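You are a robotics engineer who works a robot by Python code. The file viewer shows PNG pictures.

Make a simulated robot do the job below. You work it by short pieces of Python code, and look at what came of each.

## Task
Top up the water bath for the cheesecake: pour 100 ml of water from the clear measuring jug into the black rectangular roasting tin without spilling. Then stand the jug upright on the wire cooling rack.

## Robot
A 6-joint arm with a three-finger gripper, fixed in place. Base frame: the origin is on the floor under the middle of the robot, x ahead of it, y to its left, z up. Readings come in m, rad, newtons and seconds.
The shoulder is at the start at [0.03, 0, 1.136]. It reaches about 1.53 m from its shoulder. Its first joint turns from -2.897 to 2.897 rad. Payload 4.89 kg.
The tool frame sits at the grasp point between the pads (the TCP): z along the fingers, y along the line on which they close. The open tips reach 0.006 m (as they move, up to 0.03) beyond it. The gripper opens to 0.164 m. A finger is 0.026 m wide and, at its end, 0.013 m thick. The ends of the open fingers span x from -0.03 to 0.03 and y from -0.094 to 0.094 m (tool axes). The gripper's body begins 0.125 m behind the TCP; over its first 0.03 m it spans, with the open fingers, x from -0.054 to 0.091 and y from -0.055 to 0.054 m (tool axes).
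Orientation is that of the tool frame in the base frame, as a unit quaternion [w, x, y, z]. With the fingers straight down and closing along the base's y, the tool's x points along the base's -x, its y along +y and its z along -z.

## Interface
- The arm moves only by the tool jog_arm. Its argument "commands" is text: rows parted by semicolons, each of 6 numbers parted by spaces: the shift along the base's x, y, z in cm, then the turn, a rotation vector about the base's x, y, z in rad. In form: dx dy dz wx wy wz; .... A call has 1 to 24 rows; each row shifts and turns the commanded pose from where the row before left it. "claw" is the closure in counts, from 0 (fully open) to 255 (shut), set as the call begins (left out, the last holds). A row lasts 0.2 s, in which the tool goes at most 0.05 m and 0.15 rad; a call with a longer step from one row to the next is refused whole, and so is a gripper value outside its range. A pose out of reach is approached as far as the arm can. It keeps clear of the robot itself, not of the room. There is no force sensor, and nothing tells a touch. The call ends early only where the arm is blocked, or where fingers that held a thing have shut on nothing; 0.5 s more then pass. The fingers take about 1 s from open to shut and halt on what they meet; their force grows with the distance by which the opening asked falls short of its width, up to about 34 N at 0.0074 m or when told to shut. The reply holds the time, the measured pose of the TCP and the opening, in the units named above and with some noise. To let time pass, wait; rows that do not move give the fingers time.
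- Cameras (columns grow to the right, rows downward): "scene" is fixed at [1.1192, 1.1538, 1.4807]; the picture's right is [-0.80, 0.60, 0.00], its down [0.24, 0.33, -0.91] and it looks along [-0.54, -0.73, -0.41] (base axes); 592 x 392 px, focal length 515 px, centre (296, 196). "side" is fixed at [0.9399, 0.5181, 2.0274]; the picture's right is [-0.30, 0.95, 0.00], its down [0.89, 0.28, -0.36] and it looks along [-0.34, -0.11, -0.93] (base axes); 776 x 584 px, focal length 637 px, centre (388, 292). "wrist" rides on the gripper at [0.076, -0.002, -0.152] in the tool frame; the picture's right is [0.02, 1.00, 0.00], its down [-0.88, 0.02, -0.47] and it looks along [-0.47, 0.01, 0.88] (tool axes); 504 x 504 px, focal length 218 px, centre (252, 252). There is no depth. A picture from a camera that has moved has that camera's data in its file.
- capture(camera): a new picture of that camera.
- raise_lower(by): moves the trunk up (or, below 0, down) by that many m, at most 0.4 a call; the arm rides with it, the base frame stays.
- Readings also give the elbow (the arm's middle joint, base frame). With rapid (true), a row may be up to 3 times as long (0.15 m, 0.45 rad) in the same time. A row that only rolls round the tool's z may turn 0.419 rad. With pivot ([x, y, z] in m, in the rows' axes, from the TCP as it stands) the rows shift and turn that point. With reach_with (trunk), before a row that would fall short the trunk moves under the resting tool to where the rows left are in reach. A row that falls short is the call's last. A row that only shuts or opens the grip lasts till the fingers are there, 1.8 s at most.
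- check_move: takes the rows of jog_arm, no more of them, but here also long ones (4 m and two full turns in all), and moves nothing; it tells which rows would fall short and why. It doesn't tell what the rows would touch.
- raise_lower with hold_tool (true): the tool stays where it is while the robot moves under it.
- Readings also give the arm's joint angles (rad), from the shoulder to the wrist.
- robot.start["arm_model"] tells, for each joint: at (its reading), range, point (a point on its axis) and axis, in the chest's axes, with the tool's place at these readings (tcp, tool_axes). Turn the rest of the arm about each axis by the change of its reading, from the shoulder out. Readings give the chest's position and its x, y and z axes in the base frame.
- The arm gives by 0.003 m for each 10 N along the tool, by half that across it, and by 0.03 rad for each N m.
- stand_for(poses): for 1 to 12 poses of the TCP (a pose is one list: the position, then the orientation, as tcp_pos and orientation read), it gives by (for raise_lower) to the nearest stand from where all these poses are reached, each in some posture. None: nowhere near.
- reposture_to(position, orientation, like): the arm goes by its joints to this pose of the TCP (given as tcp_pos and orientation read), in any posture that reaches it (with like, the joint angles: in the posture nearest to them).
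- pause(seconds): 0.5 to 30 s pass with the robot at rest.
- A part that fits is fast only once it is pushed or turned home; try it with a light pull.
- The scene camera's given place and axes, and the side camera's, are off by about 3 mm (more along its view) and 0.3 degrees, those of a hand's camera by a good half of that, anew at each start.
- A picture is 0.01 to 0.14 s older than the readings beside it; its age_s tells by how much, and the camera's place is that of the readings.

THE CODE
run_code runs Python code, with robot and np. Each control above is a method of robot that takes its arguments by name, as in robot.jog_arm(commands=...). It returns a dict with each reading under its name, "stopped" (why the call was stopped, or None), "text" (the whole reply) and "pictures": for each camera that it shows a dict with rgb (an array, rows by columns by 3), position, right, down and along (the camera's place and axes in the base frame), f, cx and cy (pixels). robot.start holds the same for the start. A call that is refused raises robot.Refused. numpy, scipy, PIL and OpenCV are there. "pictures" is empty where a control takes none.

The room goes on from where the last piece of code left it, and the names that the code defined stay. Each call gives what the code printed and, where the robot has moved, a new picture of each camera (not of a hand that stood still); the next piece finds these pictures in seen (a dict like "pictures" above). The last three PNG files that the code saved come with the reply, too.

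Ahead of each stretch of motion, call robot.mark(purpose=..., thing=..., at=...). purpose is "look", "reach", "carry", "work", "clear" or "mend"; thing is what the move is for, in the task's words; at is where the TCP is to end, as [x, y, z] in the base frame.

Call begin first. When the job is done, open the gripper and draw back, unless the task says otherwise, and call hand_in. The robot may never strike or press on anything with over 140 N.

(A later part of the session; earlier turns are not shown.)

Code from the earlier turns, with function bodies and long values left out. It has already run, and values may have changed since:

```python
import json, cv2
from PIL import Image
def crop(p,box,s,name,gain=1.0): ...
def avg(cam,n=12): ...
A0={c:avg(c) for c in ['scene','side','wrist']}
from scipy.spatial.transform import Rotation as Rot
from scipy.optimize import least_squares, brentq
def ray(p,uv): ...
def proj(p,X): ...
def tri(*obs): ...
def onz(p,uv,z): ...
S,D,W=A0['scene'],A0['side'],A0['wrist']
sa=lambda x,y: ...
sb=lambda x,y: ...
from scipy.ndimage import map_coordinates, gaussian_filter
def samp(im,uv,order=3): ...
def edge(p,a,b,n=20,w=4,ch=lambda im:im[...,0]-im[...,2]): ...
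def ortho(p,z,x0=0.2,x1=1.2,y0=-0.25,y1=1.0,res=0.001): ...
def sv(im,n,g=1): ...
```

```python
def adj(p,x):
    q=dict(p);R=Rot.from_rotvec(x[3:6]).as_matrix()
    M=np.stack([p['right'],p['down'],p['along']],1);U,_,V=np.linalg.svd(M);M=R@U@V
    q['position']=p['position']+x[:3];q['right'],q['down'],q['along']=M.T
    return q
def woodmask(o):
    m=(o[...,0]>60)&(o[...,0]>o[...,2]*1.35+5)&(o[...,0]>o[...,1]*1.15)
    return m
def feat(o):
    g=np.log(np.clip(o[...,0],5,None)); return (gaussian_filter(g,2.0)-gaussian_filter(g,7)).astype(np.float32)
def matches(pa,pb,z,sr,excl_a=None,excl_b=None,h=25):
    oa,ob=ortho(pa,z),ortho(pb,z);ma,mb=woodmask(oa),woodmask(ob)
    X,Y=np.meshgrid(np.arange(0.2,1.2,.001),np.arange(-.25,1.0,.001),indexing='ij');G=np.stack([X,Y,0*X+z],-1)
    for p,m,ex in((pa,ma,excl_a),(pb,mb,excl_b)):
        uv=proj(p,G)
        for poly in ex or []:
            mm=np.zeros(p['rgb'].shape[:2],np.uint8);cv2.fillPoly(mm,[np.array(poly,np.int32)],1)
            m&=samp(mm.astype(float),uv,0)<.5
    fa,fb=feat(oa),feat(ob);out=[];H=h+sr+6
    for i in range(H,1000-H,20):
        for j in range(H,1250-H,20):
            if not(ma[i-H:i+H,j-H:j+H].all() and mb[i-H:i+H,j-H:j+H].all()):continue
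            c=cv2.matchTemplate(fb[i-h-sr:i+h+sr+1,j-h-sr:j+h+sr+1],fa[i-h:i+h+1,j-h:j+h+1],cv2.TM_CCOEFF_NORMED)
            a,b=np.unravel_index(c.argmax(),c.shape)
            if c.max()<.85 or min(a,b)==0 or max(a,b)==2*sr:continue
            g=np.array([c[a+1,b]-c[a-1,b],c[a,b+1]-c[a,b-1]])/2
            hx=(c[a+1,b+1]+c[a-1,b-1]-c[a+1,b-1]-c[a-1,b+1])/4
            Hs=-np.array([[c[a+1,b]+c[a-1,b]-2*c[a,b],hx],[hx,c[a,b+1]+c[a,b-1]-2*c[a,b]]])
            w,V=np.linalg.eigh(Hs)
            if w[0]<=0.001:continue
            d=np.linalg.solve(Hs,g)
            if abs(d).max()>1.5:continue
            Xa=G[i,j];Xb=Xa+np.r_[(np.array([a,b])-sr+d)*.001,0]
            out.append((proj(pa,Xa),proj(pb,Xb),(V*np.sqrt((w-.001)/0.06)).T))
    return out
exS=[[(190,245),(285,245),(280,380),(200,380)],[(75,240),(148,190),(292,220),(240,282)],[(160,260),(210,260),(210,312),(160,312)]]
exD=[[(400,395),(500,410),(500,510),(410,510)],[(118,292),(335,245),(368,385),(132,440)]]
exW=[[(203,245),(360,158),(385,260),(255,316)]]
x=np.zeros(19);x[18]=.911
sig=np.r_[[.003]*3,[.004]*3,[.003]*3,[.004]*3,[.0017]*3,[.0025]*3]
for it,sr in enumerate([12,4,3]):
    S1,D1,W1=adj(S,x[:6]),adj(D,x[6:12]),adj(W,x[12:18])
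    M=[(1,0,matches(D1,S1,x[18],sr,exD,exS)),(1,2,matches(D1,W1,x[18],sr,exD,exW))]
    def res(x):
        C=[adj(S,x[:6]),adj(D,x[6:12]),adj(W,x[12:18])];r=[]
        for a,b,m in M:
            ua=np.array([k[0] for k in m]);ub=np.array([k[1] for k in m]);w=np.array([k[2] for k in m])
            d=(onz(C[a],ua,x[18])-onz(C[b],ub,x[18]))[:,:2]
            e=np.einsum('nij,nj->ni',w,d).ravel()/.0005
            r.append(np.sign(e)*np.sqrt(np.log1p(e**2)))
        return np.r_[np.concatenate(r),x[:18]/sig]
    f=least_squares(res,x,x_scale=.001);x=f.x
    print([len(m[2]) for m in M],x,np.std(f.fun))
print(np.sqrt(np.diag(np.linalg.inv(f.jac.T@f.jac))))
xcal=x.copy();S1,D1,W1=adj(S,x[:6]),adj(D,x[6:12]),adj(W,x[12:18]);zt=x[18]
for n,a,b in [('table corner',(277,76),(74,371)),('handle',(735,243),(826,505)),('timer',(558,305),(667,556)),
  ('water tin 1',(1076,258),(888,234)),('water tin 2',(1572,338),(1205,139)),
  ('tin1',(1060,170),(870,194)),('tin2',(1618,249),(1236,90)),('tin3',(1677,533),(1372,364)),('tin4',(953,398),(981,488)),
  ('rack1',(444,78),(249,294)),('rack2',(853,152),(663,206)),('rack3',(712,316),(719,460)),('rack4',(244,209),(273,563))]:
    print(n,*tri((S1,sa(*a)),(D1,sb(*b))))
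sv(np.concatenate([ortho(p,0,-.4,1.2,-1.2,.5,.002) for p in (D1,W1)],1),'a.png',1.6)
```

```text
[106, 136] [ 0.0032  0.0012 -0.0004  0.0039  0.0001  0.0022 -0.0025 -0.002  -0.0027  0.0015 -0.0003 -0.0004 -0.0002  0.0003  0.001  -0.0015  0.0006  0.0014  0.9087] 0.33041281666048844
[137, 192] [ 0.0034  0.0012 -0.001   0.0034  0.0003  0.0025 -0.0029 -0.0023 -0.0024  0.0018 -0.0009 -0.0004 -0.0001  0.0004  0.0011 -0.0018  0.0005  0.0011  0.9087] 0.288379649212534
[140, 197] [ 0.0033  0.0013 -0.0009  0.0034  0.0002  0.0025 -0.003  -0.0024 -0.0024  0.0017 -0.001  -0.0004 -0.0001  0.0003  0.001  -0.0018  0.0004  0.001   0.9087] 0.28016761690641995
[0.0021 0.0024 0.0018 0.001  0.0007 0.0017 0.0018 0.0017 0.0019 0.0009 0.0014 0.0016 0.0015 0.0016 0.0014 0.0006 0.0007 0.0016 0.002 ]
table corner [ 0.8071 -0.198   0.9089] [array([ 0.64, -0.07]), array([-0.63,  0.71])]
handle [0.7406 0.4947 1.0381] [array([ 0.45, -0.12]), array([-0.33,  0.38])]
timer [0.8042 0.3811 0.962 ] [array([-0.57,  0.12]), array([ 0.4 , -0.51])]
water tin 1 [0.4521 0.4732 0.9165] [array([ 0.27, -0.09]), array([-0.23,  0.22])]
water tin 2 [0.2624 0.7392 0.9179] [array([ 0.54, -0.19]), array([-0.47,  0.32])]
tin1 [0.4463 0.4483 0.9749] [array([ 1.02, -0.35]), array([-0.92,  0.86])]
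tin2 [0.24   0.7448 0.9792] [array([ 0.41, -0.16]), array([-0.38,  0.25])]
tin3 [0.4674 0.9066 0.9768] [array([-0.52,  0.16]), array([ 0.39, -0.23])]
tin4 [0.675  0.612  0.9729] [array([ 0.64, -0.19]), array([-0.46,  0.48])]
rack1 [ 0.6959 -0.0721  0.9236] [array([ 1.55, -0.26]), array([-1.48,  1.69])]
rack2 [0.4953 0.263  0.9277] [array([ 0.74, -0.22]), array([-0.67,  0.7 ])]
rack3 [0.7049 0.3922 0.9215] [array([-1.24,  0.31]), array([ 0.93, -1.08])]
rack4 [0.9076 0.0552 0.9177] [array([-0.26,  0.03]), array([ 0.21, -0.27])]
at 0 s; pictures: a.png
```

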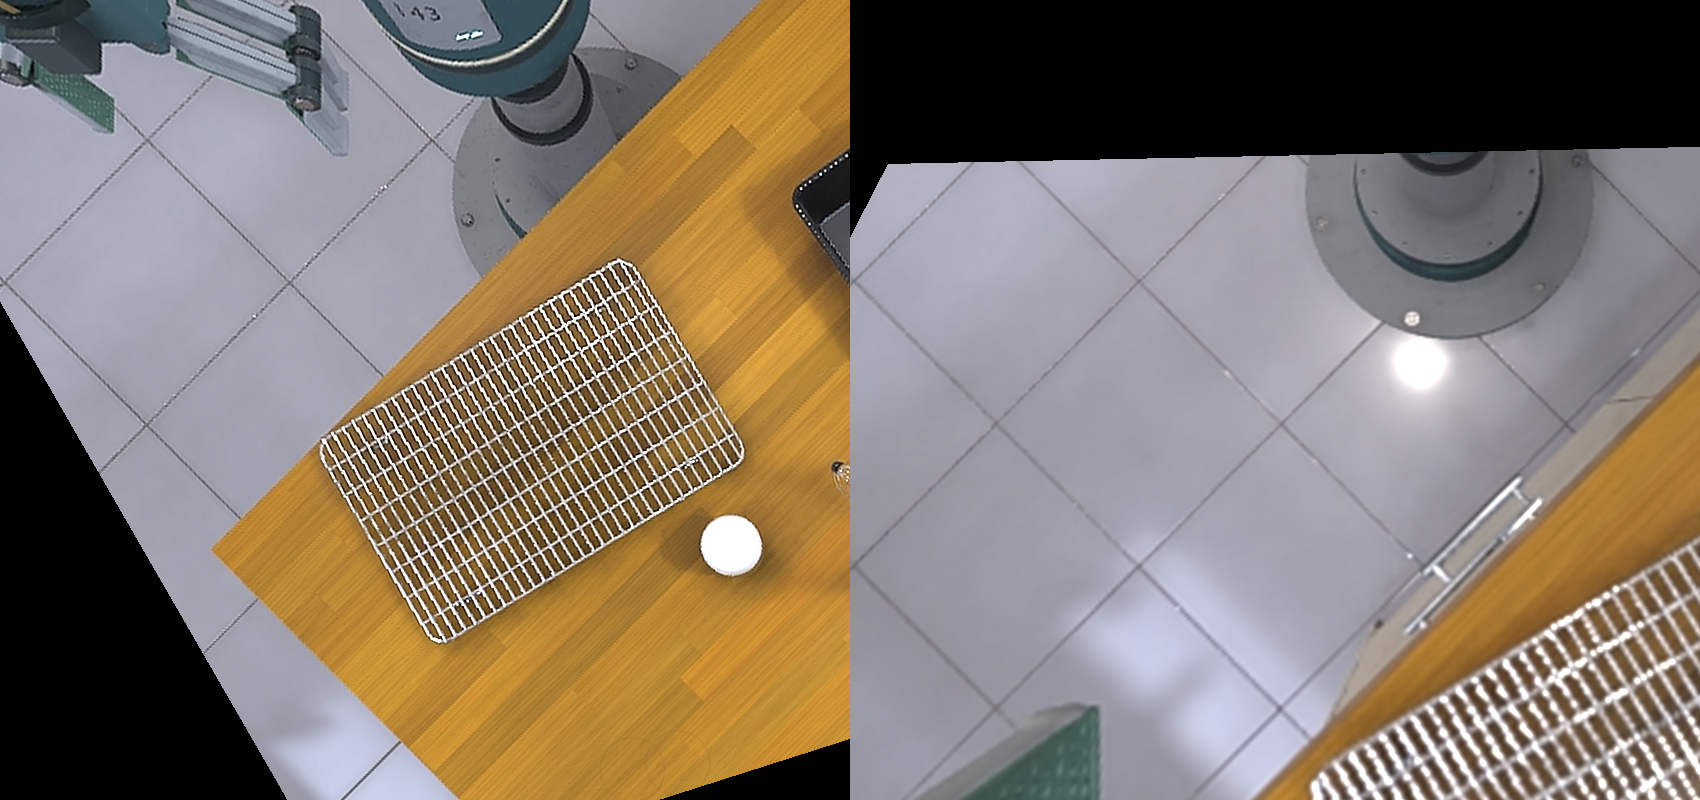

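```python
from scipy.interpolate import splprep, splev
def refine(p,pts,mode,n=60,w=1.5,closed=False,ch=None):
    pts=np.array(pts,float)
    if closed: pts=np.vstack([pts,pts[:1]])
    tck,u=splprep(pts.T,s=0,per=closed,k=min(3,len(pts)-1));uu=np.linspace(0,1,n,endpoint=not closed)
    c=np.array(splev(uu,tck)).T;t=np.array(splev(uu,tck,der=1)).T;t/=np.linalg.norm(t,axis=1)[:,None];nn=np.c_[-t[:,1],t[:,0]]
    g=(ch or (lambda im:im@[.3,.59,.11]))(p['rgb']);s=np.arange(-w,w,.05)
    uv=c[:,None,None]+s[None,:,None,None]*nn[:,None,None]+np.arange(-1.5,1.6,.5)[None,None,:,None]*t[:,None,None]
    pr=samp(g,uv).mean(2)
    i={'dark':lambda:pr.argmin(1),'bright':lambda:pr.argmax(1),'edge':lambda:np.abs(np.gradient(pr,axis=1)).argmax(1)}[mode]()
    ok=(i>0)&(i<len(s)-1)
    return (c+s[i][:,None]*nn)[ok]
cs=lambda L:np.array(L)/9+[180,240]; cd=lambda L:np.array(L)/10+[400,392]
rimS=refine(S,cs([(215,215),(165,265),(135,335),(155,415),(250,495),(350,555),(460,572),(580,545),(720,485),(830,405),(880,310),(850,225),(780,170),(730,148)]),'dark')
rimD=refine(D,cd([(530,243),(700,285),(850,400),(935,560),(955,720),(935,880),(890,1040),(820,1110),(730,1128),(550,1110),(400,1075),(250,975),(150,810),(123,660),(165,475),(270,330),(400,265)]),'dark',90,closed=True)
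watS=np.vstack([refine(S,cs([(245,790),(280,735),(370,665),(450,632),(520,620)]),'edge',20),refine(S,cs([(640,628),(720,660),(780,705),(810,745)]),'edge',14),refine(S,cs([(270,925),(350,975),(480,1003),(600,993),(700,960)]),'edge',25)])
watD=refine(D,cd([(470,408),(620,445),(740,550),(800,720),(770,890),(660,1020),(490,1070),(330,1020),(210,900),(163,740),(200,570),(320,450)]),'edge',70,closed=True,ch=lambda im:im[...,0])
botS=refine(S,cs([(330,840),(400,790),(480,765),(560,760),(660,775),(740,820)]),'edge',25)
botS2=refine(S,cs([(290,1130),(380,1195),(520,1218),(650,1195),(760,1135),(820,1070)]),'edge',25,ch=lambda im:im[...,2])
botD=cd([(420,458),(520,465),(600,500),(680,570),(735,660),(752,760),(735,860)])
def fitcirc(obs,x0):
    def r(x): return np.concatenate([np.linalg.norm(onz(p,uv,x[2])[:,:2]-x[:2],axis=1)-x[3] for p,uv in obs])
    f=least_squares(r,x0,loss='soft_l1',f_scale=.0005);return f.x,np.std(f.fun)
print('water',fitcirc([(S1,watS),(D1,watD)],[.8,.57,.95,.05]))
print('bottom',fitcirc([(S1,botS),(S1,botS2),(D1,botD)],[.8,.57,.91,.05]))
def rimr(x,a): # cx cy z R phi e w
    d=(a-x[4]+np.pi)%(2*np.pi)-np.pi
    return x[3]+x[5]*np.exp(-(d/x[6])**2)
def r(x):
    o=[]
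    for p,uv in [(S1,rimS),(D1,rimD)]:
        q=onz(p,uv,x[2])[:,:2]-x[:2];a=np.arctan2(q[:,1],q[:,0])
        z=x[2]+x[7]*(rimr(x,a)-x[3])/x[5]
        q=onz(p,uv,z[:,None])[:,:2]-x[:2];a=np.arctan2(q[:,1],q[:,0])
        o.append(np.linalg.norm(q,axis=1)-rimr(x,a))
    return np.concatenate(o)
f=least_squares(r,[.8,.57,1.05,.06,.9,.012,.4,0]);xr=f.x;print('rim',xr,np.std(f.fun));print((f.fun*1000).round(1))
def overlay(p,box,s,name,curves=(),pts=(),gain=1.5):
    x0,y0,x1,y1=box
    c=np.clip(cv2.resize(p['rgb'][y0:y1,x0:x1].astype(np.float32)*gain,None,fx=s,fy=s,interpolation=cv2.INTER_CUBIC),0,255).astype(np.uint8).copy()
    for X in curves:
        for u in (proj(p,X)-[x0,y0])*s: cv2.circle(c,(int(u[0]),int(u[1])),1,(0,255,0),-1)
    for uv in pts:
        for u in (uv-[x0,y0])*s: cv2.circle(c,(int(u[0]),int(u[1])),2,(255,0,0),-1)
    Image.fromarray(c).save(name)
overlay(S1,(180,240,295,385),8,'a.png',pts=[rimS,watS,botS,botS2])
overlay(D1,(400,392,505,512),8,'b.png',pts=[rimD,watD,botD])
```

```text
water (array([0.805 , 0.5773, 0.958 , 0.0521]), np.float64(0.0009347409442584169))
bottom (array([0.8022, 0.5679, 0.9126, 0.0586]), np.float64(0.0028222508658477317))
rim [ 0.8049  0.5771  1.0586  0.0615  0.8963  0.0114  0.3945 -0.    ] 0.0002645822100411487
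[ 0.2  0.7  0.7  0.1  0.2  0.1  0.   0.1 -0.1  0.1  0.8  0.5  0.3  0.3  0.2  0.3  0.3  0.1  0.2  0.1  0.3  0.3  0.3  0.3  0.  -0.3 -0.2  0.1 -0.2 -0.1 -0.1
  0.  -0.2 -0.1 -0.  -0.  -0.1  0.   0.1  0.   0.  -0.  -0.1 -0.2 -0.1 -0.2 -0.2 -0.3 -0.3 -0.6 -0.4 -0.4 -0.3 -0.5 -0.5 -0.2 -0.3 -0.2 -0.1  0.   0.1  0.2
 -0.1  0.2  0.2  0.1  0.   0.1 -0.   0.1  0.  -0.   0.1  0.1  0.   0.1  0.1  0.3  0.2 -0.   0.4  0.1 -0.1 -0.1  0.1  0.4  0.   0.2  0.1  0.1  0.1 -0.1  0.1
  0.2  0.1  0.1  0.1  0.2 -0.  -0.  -0.3 -0.5 -0.4 -0.1 -0.3 -0.2 -0.1 -0.2  0.  -0.   0.   0.   0.1  0.  -0.  -0.1 -0.1 -0.2 -0.1 -0.1 -0.2 -0.1 -0.6 -0.8
 -0.8 -0.8 -0.4 -0.6 -0.3 -0.3 -0.1  0.1 -0.  -0.   0.   0.   0.   0.1  0.1  0.1  0.3  0.7  0.3  0.4  0.2  0.3  0.2  0.1  0.3  0.2]
at 0 s; pictures: a.png, b.png
```

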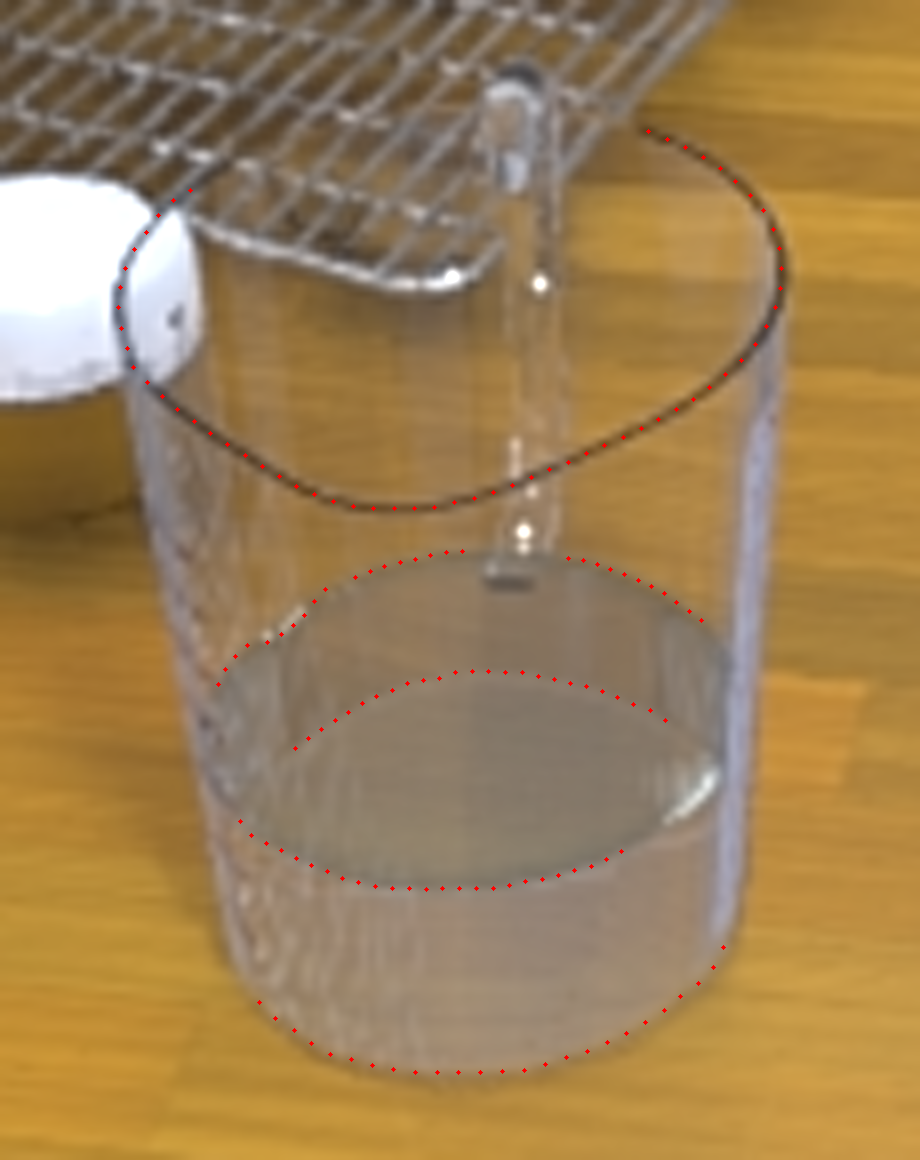

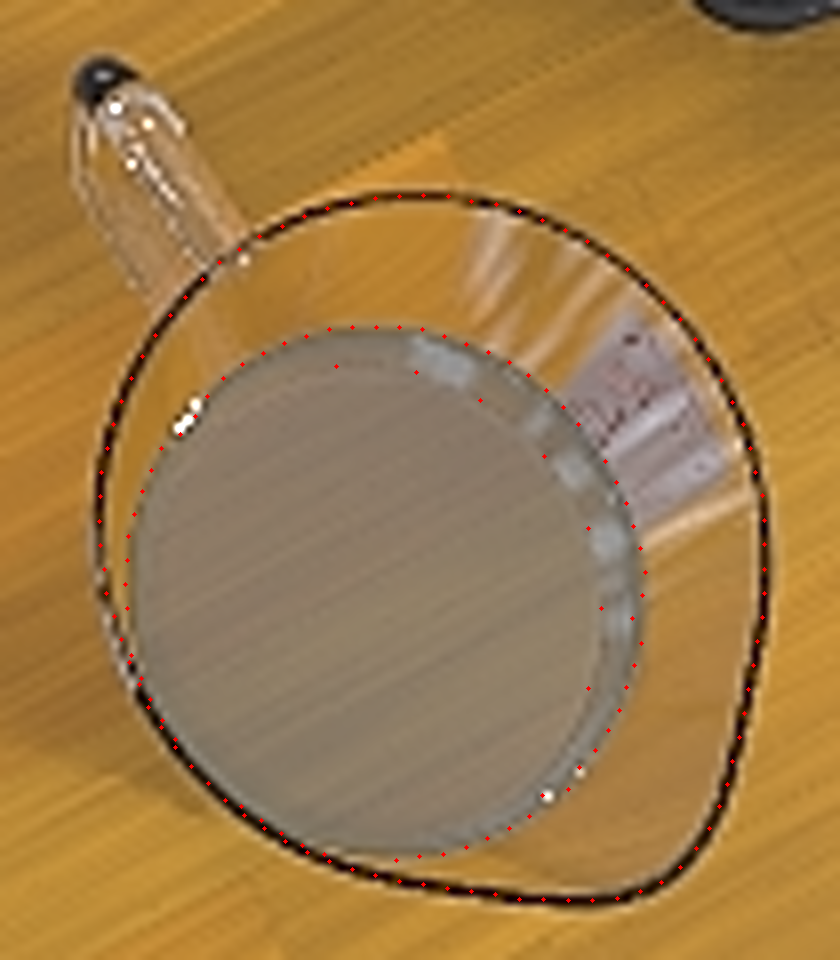

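```python
cj=np.array([.805,.5772])
for z in [.909,.911,.913,.916,.919,.922]:
    print(z,[ (np.linalg.norm(onz(p,uv,z)[:,:2]-cj,axis=1).mean().round(4),np.linalg.norm(onz(p,uv,z)[:,:2]-cj,axis=1).std().round(4)) for p,uv in [(S1,botS),(S1,botS2),(D1,botD)]])
for p,uv in [(S1,watS),(D1,watD)]:
    q=onz(p,uv,.958)[:,:2]-cj
    print(np.c_[np.degrees((np.arctan2(q[:,1],q[:,0])-xr[4]+np.pi)%(2*np.pi)-np.pi),np.linalg.norm(q,axis=1)*1000].round(1).tolist())
q=onz(D1,rimD,xr[2])[:,:2]-cj
print(np.c_[np.degrees((np.arctan2(q[:,1],q[:,0])-xr[4]+np.pi)%(2*np.pi)-np.pi),np.linalg.norm(q,axis=1)*1000].round(1).tolist())
def enh(p,box,s,name,ch=None,lo=1,hi=99):
    x0,y0,x1,y1=box;c=p['rgb'][y0:y1,x0:x1].astype(np.float32)
    if ch is not None:c=c[...,ch]
    a,b=np.percentile(c,[lo,hi],axis=(0,1));c=((c-a)/(b-a)*255).astype(np.float32)
    sv(cv2.resize(c,None,fx=s,fy=s,interpolation=cv2.INTER_CUBIC),name)
enh(S1,(192,298,284,380),12,'a.png')
enh(S1,(185,240,290,380),8,'b.png',2,1,92)
enh(D1,(405,420,495,510),11,'c.png',None,8,97)
```

```text
0.909 [(np.float64(0.0716), np.float64(0.0028)), (np.float64(0.0475), np.float64(0.0012)), (np.float64(0.0512), np.float64(0.0007))]
0.911 [(np.float64(0.0692), np.float64(0.0027)), (np.float64(0.0491), np.float64(0.0008)), (np.float64(0.0509), np.float64(0.0007))]
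0.913 [(np.float64(0.0668), np.float64(0.0025)), (np.float64(0.0508), np.float64(0.0005)), (np.float64(0.0506), np.float64(0.0006))]
0.916 [(np.float64(0.0633), np.float64(0.0022)), (np.float64(0.0534), np.float64(0.0005)), (np.float64(0.0501), np.float64(0.0006))]
0.919 [(np.float64(0.0597), np.float64(0.002)), (np.float64(0.0561), np.float64(0.0009)), (np.float64(0.0497), np.float64(0.0005))]
0.922 [(np.float64(0.0562), np.float64(0.0017)), (np.float64(0.0589), np.float64(0.0013)), (np.float64(0.0492), np.float64(0.0004))]
[[-96.5, 52.6], [-101.6, 52.8], [-106.4, 52.8], [-110.6, 52.1], [-113.4, 49.1], [-117.3, 48.0], [-121.6, 48.0], [-126.2, 48.4], [-131.2, 50.4], [-135.7, 51.9], [-143.3, 51.7], [-147.1, 51.7], [-150.8, 52.1], [-154.4, 51.9], [-158.0, 51.7], [-161.6, 52.2], [-165.2, 52.4], [-168.7, 52.0], [166.1, 51.1], [162.7, 51.3], [159.1, 51.3], [155.3, 51.0], [151.4, 50.9], [147.4, 50.9], [143.4, 51.0], [139.2, 50.9], [134.8, 50.8], [130.4, 50.9], [126.1, 51.4], [-49.6, 52.7], [-44.6, 53.2], [-40.4, 52.7], [-36.3, 52.1], [-32.2, 52.0], [-28.2, 52.0], [-24.3, 52.0], [-20.3, 52.4], [-16.6, 52.4], [-13.0, 52.3], [-9.5, 52.0], [-6.0, 51.5], [-2.5, 51.4], [0.9, 51.1], [4.4, 51.0], [7.8, 51.1], [11.3, 51.5], [14.7, 51.5], [18.2, 51.0], [21.6, 51.4], [25.1, 51.4], [28.6, 51.4], [32.1, 51.7], [35.8, 51.8], [39.6, 51.4]]
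[[146.0, 52.2], [140.8, 52.4], [135.6, 52.8], [130.4, 52.4], [125.2, 52.4], [120.0, 52.6], [114.9, 52.9], [109.8, 52.8], [104.7, 52.7], [99.7, 52.6], [94.7, 52.7], [84.7, 52.8], [79.7, 52.8], [74.7, 53.0], [69.7, 53.0], [64.7, 53.3], [59.7, 53.6], [54.7, 52.6], [49.5, 50.6], [44.6, 53.0], [39.5, 52.4], [34.4, 52.3], [29.4, 52.5], [24.3, 52.4], [19.1, 52.3], [13.9, 51.8], [8.8, 53.0], [3.6, 50.6], [-1.5, 52.4], [-6.7, 52.2], [-11.9, 52.2], [-17.1, 52.4], [-22.3, 52.5], [-27.5, 52.2], [-32.7, 52.6], [-48.1, 53.2], [-53.3, 52.8], [-58.4, 52.3], [-63.5, 51.8], [-68.6, 51.8], [-88.9, 51.8], [-93.9, 52.1], [-99.0, 52.4], [-104.0, 52.4], [-109.1, 53.0], [-119.3, 52.0], [-124.4, 52.3], [-129.6, 52.1], [-134.7, 52.4], [-139.9, 52.2], [-145.1, 52.2], [-150.3, 52.1], [-155.5, 52.4], [-160.7, 50.8], [-166.0, 50.7], [-171.3, 51.6], [-176.7, 52.3], [178.0, 52.4], [172.6, 52.3], [167.2, 52.3], [161.9, 52.4], [156.5, 52.6], [151.3, 52.4]]
[[145.6, 61.7], [141.3, 61.8], [137.1, 61.5], [132.9, 61.8], [128.6, 61.8], [124.4, 61.7], [120.1, 61.6], [115.9, 61.7], [111.7, 61.6], [107.5, 61.6], [103.4, 61.6], [99.3, 61.5], [95.2, 61.7], [91.1, 61.6], [87.0, 61.6], [82.9, 61.6], [78.8, 61.6], [74.7, 61.8], [70.5, 61.7], [66.4, 61.5], [62.4, 61.8], [58.3, 61.6], [54.2, 61.4], [50.1, 61.4], [46.1, 61.8], [42.1, 62.2], [38.0, 62.2], [34.1, 62.8], [30.1, 63.4], [26.3, 64.4], [22.7, 65.7], [19.1, 67.0], [15.7, 68.5], [12.4, 70.0], [9.1, 71.2], [5.7, 72.2], [2.3, 72.8], [-1.1, 72.9], [-4.4, 72.3], [-7.9, 71.5], [-11.3, 70.0], [-14.7, 68.4], [-18.2, 67.0], [-21.8, 65.8], [-25.4, 64.3], [-29.2, 63.4], [-33.1, 62.6], [-37.1, 62.0], [-41.1, 61.8], [-45.1, 61.6], [-49.2, 61.5], [-53.2, 61.5], [-57.2, 61.5], [-61.2, 61.4], [-65.2, 61.4], [-69.2, 61.4], [-73.1, 61.4], [-77.1, 61.3], [-81.1, 61.3], [-85.1, 61.3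], [-89.1, 61.3], [-93.1, 61.4], [-97.1, 60.8], [-101.1, 60.7], [-105.1, 60.7], [-109.2, 60.7], [-113.3, 61.2], [-117.3, 60.9], [-121.4, 61.3], [-125.4, 61.3], [-129.5, 61.4], [-133.6, 61.7], [-137.7, 61.5], [-141.9, 61.6], [-146.2, 61.6], [-150.4, 61.6], [-154.7, 61.6], [-159.0, 61.7], [-163.3, 61.7], [-167.5, 61.7], [-171.7, 61.9], [-175.9, 62.3], [179.9, 62.0], [175.7, 62.0], [171.4, 61.8], [167.0, 61.9], [162.7, 61.8], [158.3, 61.7], [154.0, 61.9], [149.8, 61.8]]
at 0 s; pictures: a.png, b.png, c.png
```

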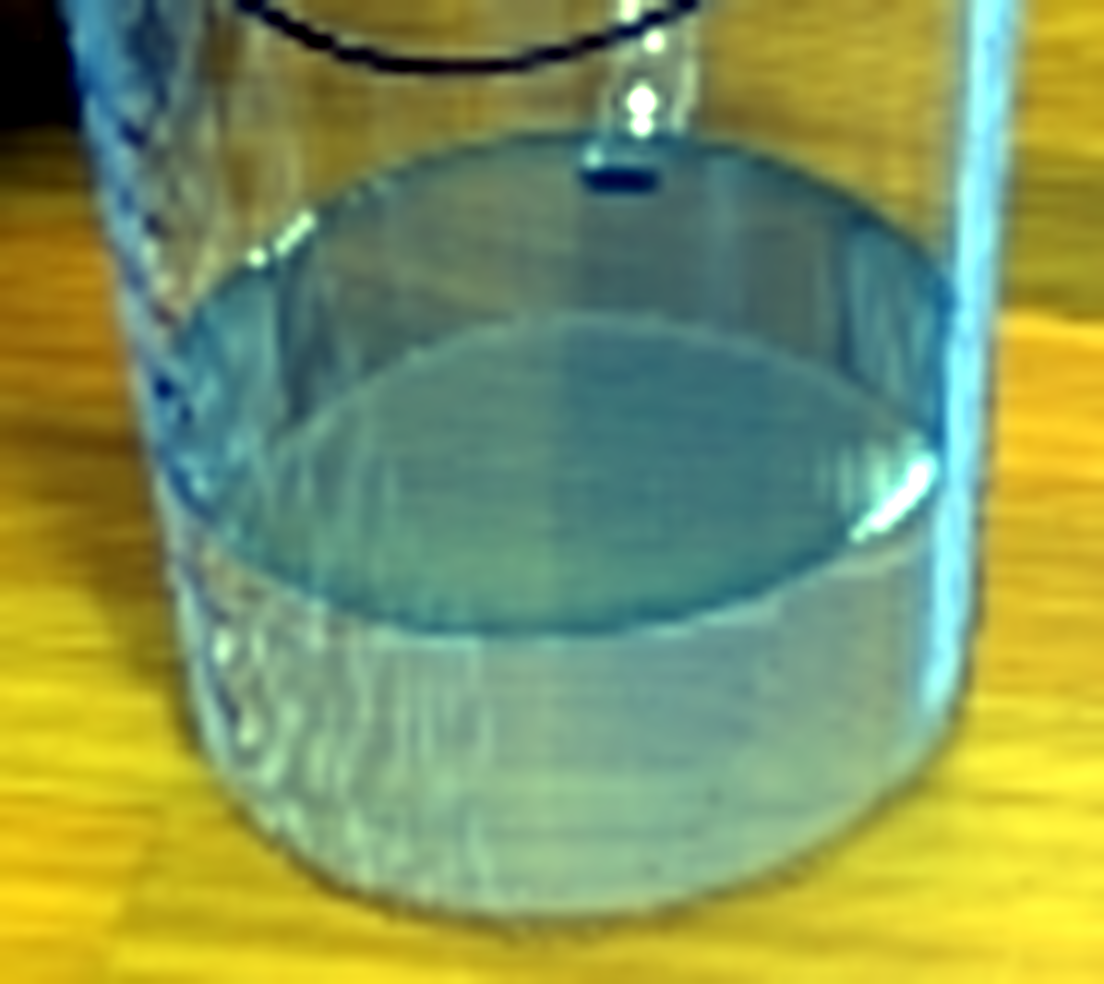

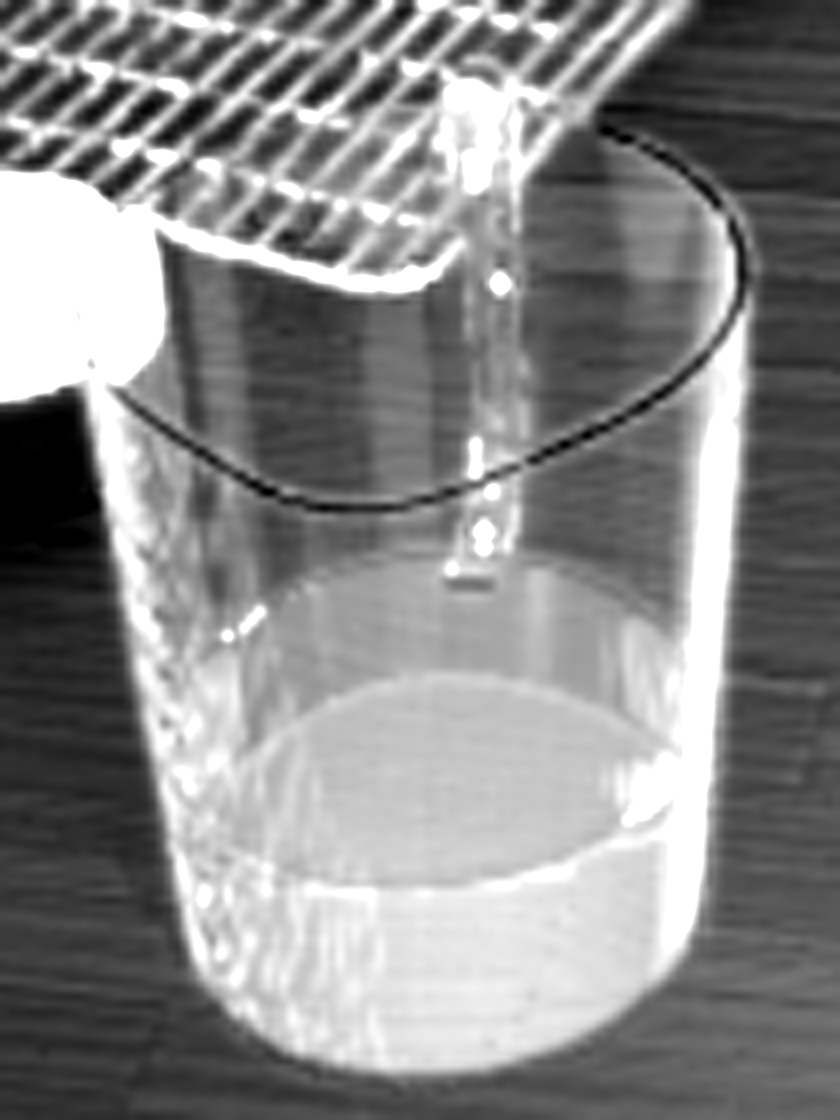

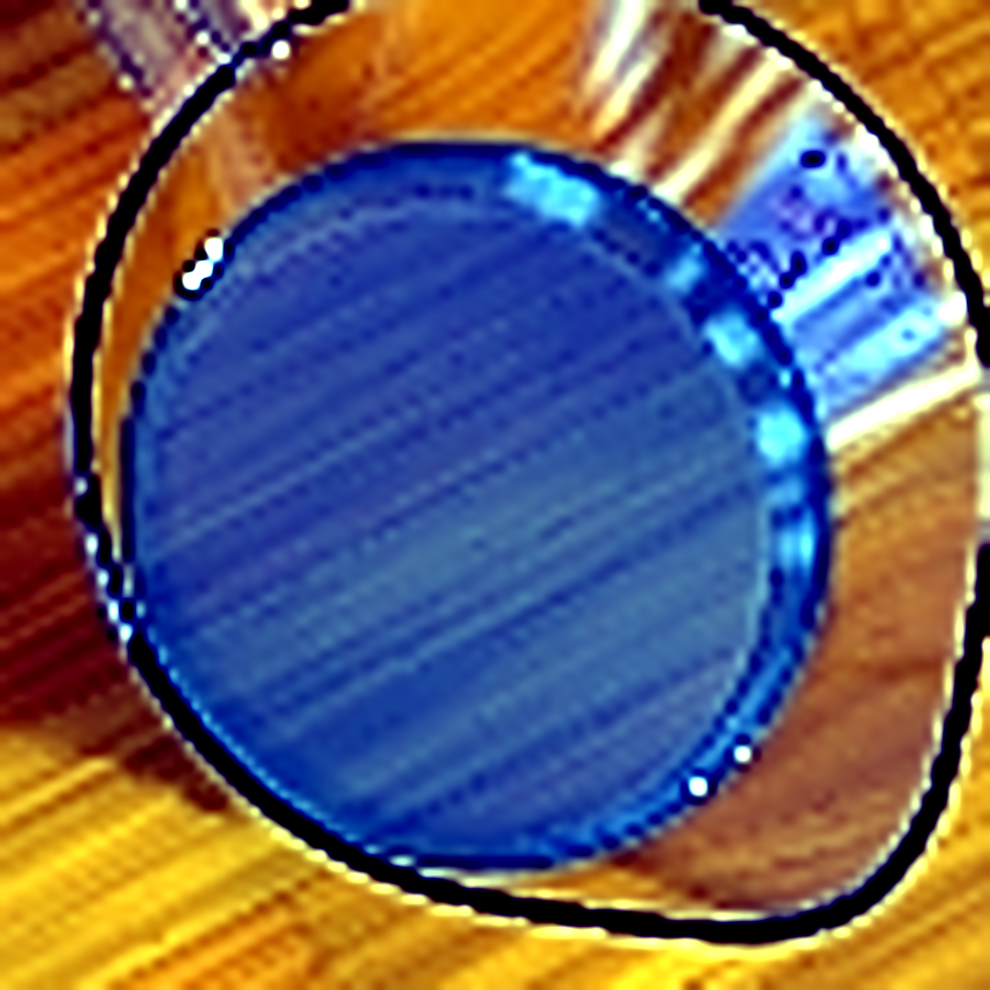

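```python
crop(S1,(180,0,270,80),11,'a.png',1.8)
crop(D1,(30,0,240,170),5,'b.png',1.8)
crop(W1,(0,180,504,440),3,'c.png',2.0)
sp=np.array([np.cos(xr[4]),np.sin(xr[4]),0]);ap=np.array([sp[1],-sp[0],0]);up=np.array([0,0,1.]);J0=np.r_[cj,zt]
def onplane(p,uv,P0,n):
    d=ray(p,uv);return p['position']+d*(((P0-p['position'])@n)/(d@n))[...,None]
for u in [(128,98),(115,150),(115,215),(160,290),(215,370),(275,445),(200,200),(280,310)]:
    X=onplane(D1,cd(u),J0,ap)-J0;print(u,round(X@sp,4),round(X[2],4))
print(tri((S1,cs((575,655))),(D1,cd((280,450)))))
print([onplane(S1,cs(u),J0-sp*r_,sp)-J0 for u,r_ in [((575,655),.054),((545,655),.054),((603,655),.054),((572,210),.06),((585,80),.108)]])
```

```text
(128, 98) -0.106 0.1287
(115, 150) -0.1067 0.0829
(115, 215) -0.1038 0.0374
(160, 290) -0.0899 0.0312
(215, 370) -0.0737 0.0321
(275, 445) -0.057 0.0419
(200, 200) -0.0865 0.1308
(280, 310) -0.0653 0.1352
(array([0.7702, 0.5334, 0.9471]), [array([ 0.51, -0.14]), array([-0.34,  0.41])])
[array([-0.0331, -0.0426,  0.0396]), array([-0.0288, -0.0461,  0.0394]), array([-0.0372, -0.0394,  0.0398]), array([-0.0387, -0.0459,  0.1324]), array([-0.0656, -0.0858,  0.1313])]
at 0 s; pictures: a.png, b.png, c.png
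```

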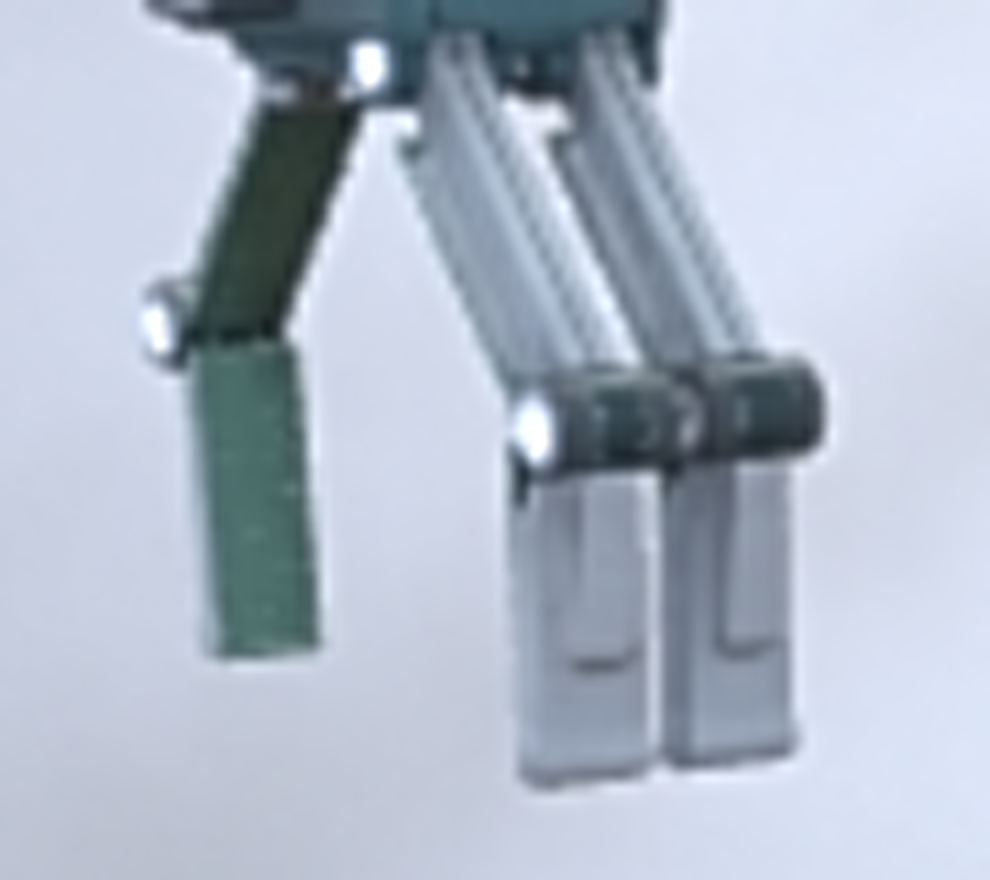

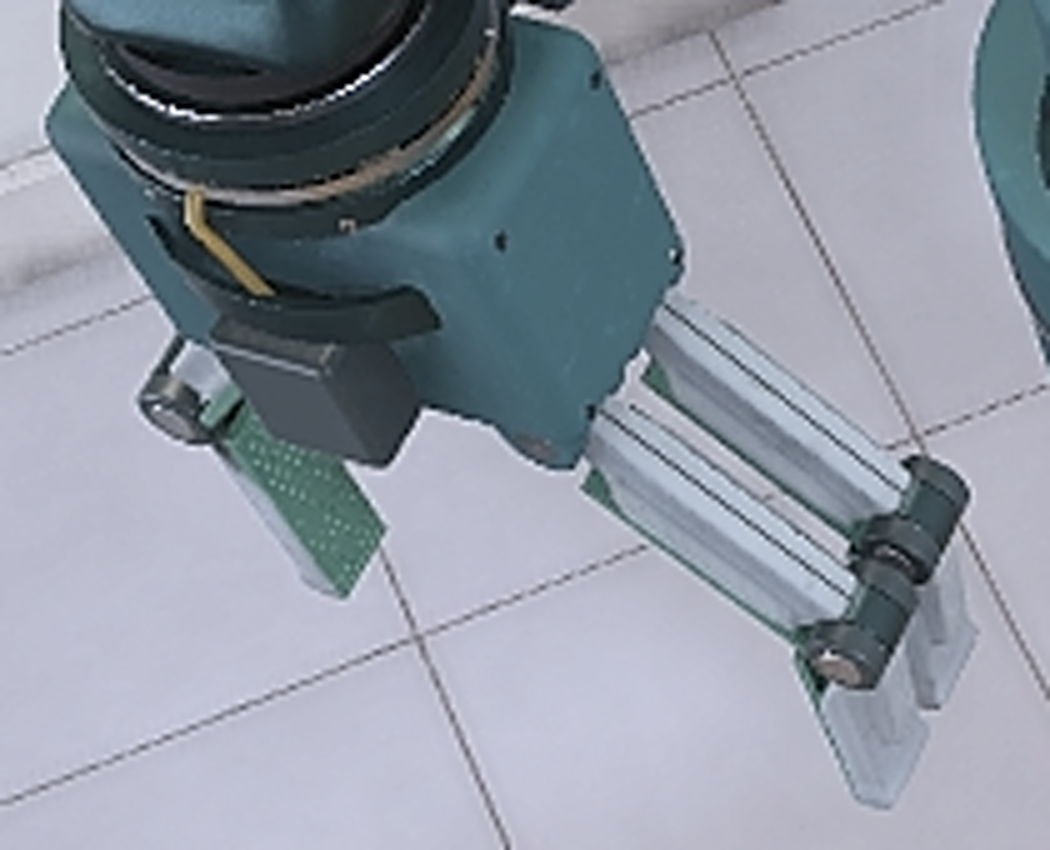

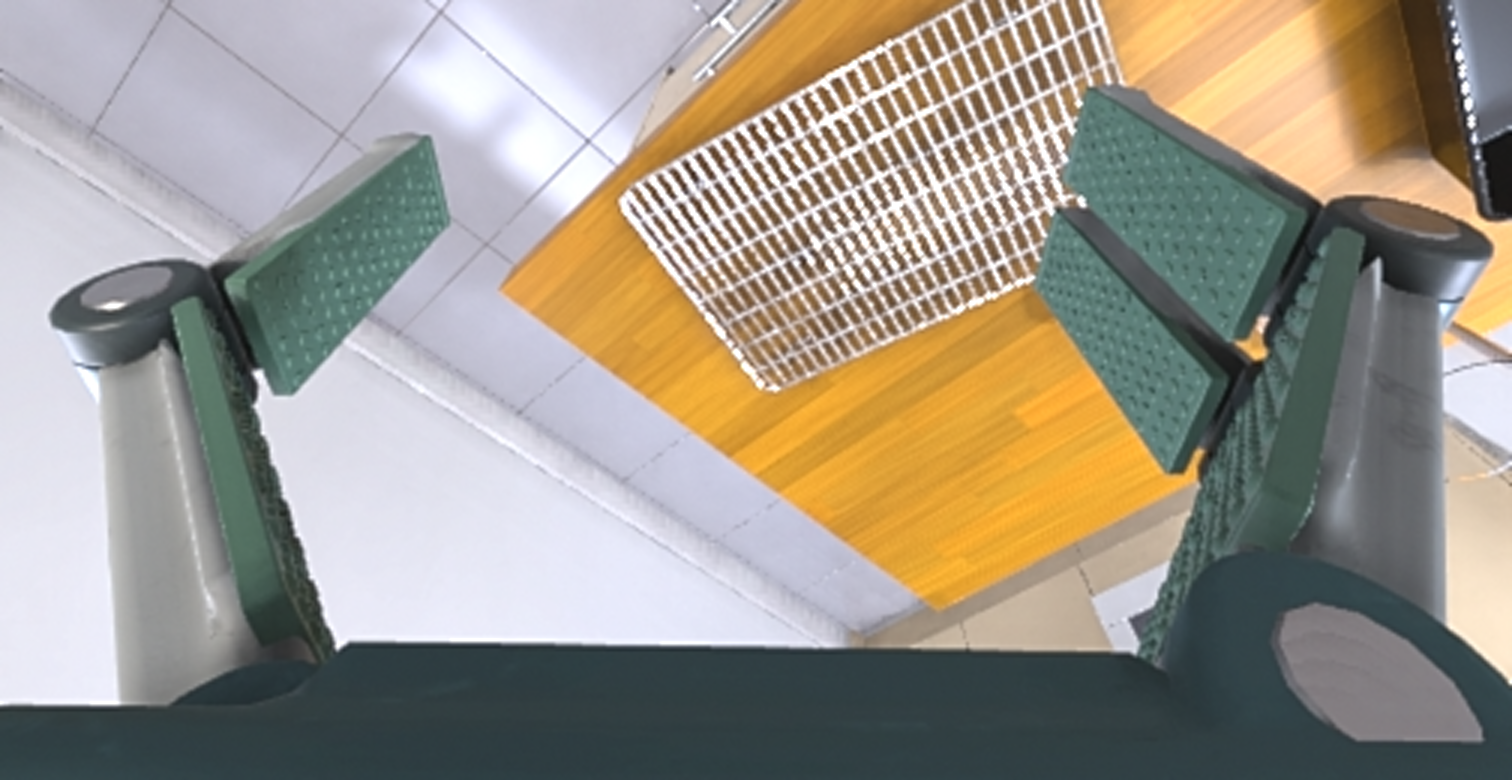

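```python
def q2R(q): return Rot.from_quat([q[1],q[2],q[3],q[0]]).as_matrix()
def R2q(R): q=Rot.from_matrix(R).as_quat(); return [q[3],q[0],q[1],q[2]]
rv=lambda v:Rot.from_rotvec(v).as_matrix()
p0=np.array(robot.start['tcp_pos']);R0=q2R(robot.start['orientation'])
cw=lambda u:np.array(u)/3+[0,180]
for u,y in [((430,137),-.082),((450,220),-.082),((245,278),-.082),((290,393),-.082),((1087,90),.082),((1062,180),.082),((1290,210),.082),((1233,338),.082),((1035,285),.082),((1168,470),.082)]:
    print(u,R0.T@(onplane(W1,cw(u),p0+R0[:,1]*y,R0[:,1])-p0))
for u,xx in [((1412,217),.033),((1492,245),.033),((1338,232),.029),((1235,540),.029),((125,287),.016),((1380,680),.04)]:
    print(u,R0.T@(onplane(W1,cw(u),p0+R0[:,0]*xx,R0[:,0])-p0))
def Rgrasp(pitch,alpha):
    z=np.cos(pitch)*ap-np.sin(pitch)*up;y=sp;x=np.cross(y,z)
    return rv(np.cross(up,sp)*alpha)@np.stack([x,y,z],1)
Rg=Rgrasp(np.radians(35),np.radians(4.7));pg=J0+up*.08-sp*.0017
pre=pg-Rg[:,2]*.13
print(Rg,pg,pre)
def rows(poses,p,R):
    o=[]
    for q,Q in poses:
        o.append(' '.join('%.4f'%v for v in (q-p)*100)+' '+' '.join('%.5f'%v for v in Rot.from_matrix(Q@R.T).as_rotvec()));p,R=q,Q
    return '; '.join(o)
def ease(n,a=.3):
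    t=np.linspace(0,1,1001);v=np.minimum(1,np.minimum(t,1-t)/a);v=np.sin(v*np.pi/2)**1.5;s=np.cumsum(v);s/=s[-1]
    return np.interp(np.arange(1,n+1)/n,t,s)
from math import comb
def bez(Ps,s):
    Ps=np.array(Ps);n=len(Ps)-1;t=np.linspace(0,1,500)
    C=sum(comb(n,i)*(t**i*(1-t)**(n-i))[:,None]*Ps[i] for i in range(n+1))
    L=np.r_[0,np.cumsum(np.linalg.norm(np.diff(C,axis=0),axis=1))];L/=L[-1]
    return np.stack([np.interp(s,L,C[:,k]) for k in range(3)],-1)
def slerp(Ra,Rb,s): return rv(Rot.from_matrix(Rb@Ra.T).as_rotvec()*s)@Ra
sm=lambda x:(lambda t:t*t*(3-2*t))(np.clip(x,0,1))
s=ease(22,.25)
path=list(zip(bez([p0,[.56,.35,1.27],pre-.14*Rg[:,2],pre],s),[slerp(R0,Rg,np.sin(k*np.pi/2)*.5+.5*k) for k in s]))
cmd=rows(path,p0,R0);print(cmd.replace('; ','\n'))
print(robot.check_move(commands=cmd)['text'])
# hand point model
def handpts(w):
    L=[]
    for sy,xs in((1,(-.033,0,.033)),(-1,(-.016,.016))):
        for xx in xs:
            for y,z in[(w/2,.022),(w/2+.013,.022),(w/2+.017,-.01),(w/2,-.02),(w/2+.027,-.05),(w/4+.04,-.09)]:L.append((xx,sy*y,z))
    for xx in(-.054,0,.054,.095):
        for y in(-.055,0,.055):
            for z in(-.125,-.16,-.2):L.append((xx,y,z))
    return np.array(L)
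for q,Q in path[10:]:
    H=q+handpts(.14)@Q.T-J0
    dj=np.hypot(np.maximum(np.linalg.norm(H[:,:2],axis=1)-.064,0),np.maximum(H[:,2]-.15,0)).min()
    dh=np.sqrt(np.maximum(abs(H@sp+.08)-.03,0)**2+(H@ap)**2+np.maximum(H[:,2]-.14,0)**2).min()
    print(q,round(dj,3),round(dh,3),round(H[:,2].min()+zt,3))
```

```text
(430, 137) [ 0.0164 -0.082   0.0011]
(450, 220) [-0.0077 -0.082   0.0017]
(245, 278) [ 0.0182 -0.082  -0.0655]
(290, 393) [-0.0058 -0.082  -0.066 ]
(1087, 90) [0.0306 0.082  0.0051]
(1062, 180) [0.0057 0.082  0.0057]
(1290, 210) [ 0.033   0.082  -0.0639]
(1233, 338) [ 0.0084  0.082  -0.0641]
(1035, 285) [-0.0278  0.082   0.0053]
(1168, 470) [-0.0251  0.082  -0.0632]
(1412, 217) [ 0.033   0.0996 -0.0654]
(1492, 245) [ 0.033   0.1037 -0.0736]
(1338, 232) [ 0.029   0.0917 -0.0633]
(1235, 540) [ 0.029   0.0402 -0.1176]
(125, 287) [ 0.016  -0.1021 -0.0654]
(1380, 680) [ 0.04    0.0335 -0.134 ]
[[-0.4899  0.6224  0.6104]
 [ 0.3058  0.7784 -0.5483]
 [-0.8164 -0.0819 -0.5716]] [0.8039 0.5759 0.9887] [0.7246 0.6471 1.063 ]
0.0319 0.2633 0.0013 -0.00184 -0.00417 -0.00272
0.1418 1.1558 -0.0011 -0.00806 -0.01829 -0.01193
0.2858 2.2556 -0.0350 -0.01572 -0.03569 -0.02328
0.4345 3.2640 -0.1235 -0.02271 -0.05155 -0.03363
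0.5604 3.9559 -0.2581 -0.02739 -0.06218 -0.04055
0.6365 4.1983 -0.3961 -0.02880 -0.06537 -0.04264
0.6803 4.1889 -0.5149 -0.02833 -0.06432 -0.04195
0.7250 4.1659 -0.6278 -0.02766 -0.06279 -0.04095
0.7732 4.1391 -0.7381 -0.02685 -0.06095 -0.03975
0.8265 4.1076 -0.8482 -0.02591 -0.05881 -0.03836
0.8868 4.0700 -0.9608 -0.02485 -0.05641 -0.03679
0.9567 4.0242 -1.0794 -0.02367 -0.05374 -0.03505
1.0403 3.9662 -1.2084 -0.02240 -0.05085 -0.03316
1.1441 3.8895 -1.3545 -0.02103 -0.04774 -0.03114
1.2792 3.7810 -1.5287 -0.01958 -0.04446 -0.02900
1.4663 3.6122 -1.7504 -0.01807 -0.04102 -0.02675
1.7435 3.3002 -2.0518 -0.01646 -0.03736 -0.02437
2.0484 2.4889 -2.3333 -0.01396 -0.03169 -0.02067
2.1074 0.9584 -2.2733 -0.01038 -0.02357 -0.01537
1.5492 -0.3698 -1.5656 -0.00657 -0.01491 -0.00973
0.7362 -0.5062 -0.7075 -0.00316 -0.00717 -0.00467
0.1547 -0.1341 -0.1454 -0.00068 -0.00154 -0.00101
would fall short: row 14, 15, 16, 17, 18, 19 (row 14: the arm would meet the robot's body; short by 0.009 m and 0.017 rad; another posture of the arm reaches the last pose; with reach_with the robot looks for a place from which the rows are in reach)
[0.5823 0.397  1.223 ] 0.201 0.185 1.176
[0.5919 0.4373 1.2122] 0.172 0.168 1.165
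[0.6023 0.4769 1.2001] 0.147 0.158 1.152
[0.6137 0.5158 1.1866] 0.126 0.156 1.138
[0.6265 0.5537 1.1713] 0.108 0.154 1.123
[0.6412 0.5898 1.1538] 0.095 0.152 1.106
[0.6586 0.6228 1.1332] 0.085 0.144 1.086
[0.6791 0.6477 1.1099] 0.078 0.131 1.063
[0.7002 0.6572 1.0872] 0.065 0.113 1.04
[0.7157 0.6536 1.0715] 0.051 0.094 1.025
[0.723  0.6485 1.0644] 0.042 0.084 1.018
[0.7246 0.6471 1.063 ] 0.04 0.082 1.017
at 0 s; pictures: scene, wrist, side
```

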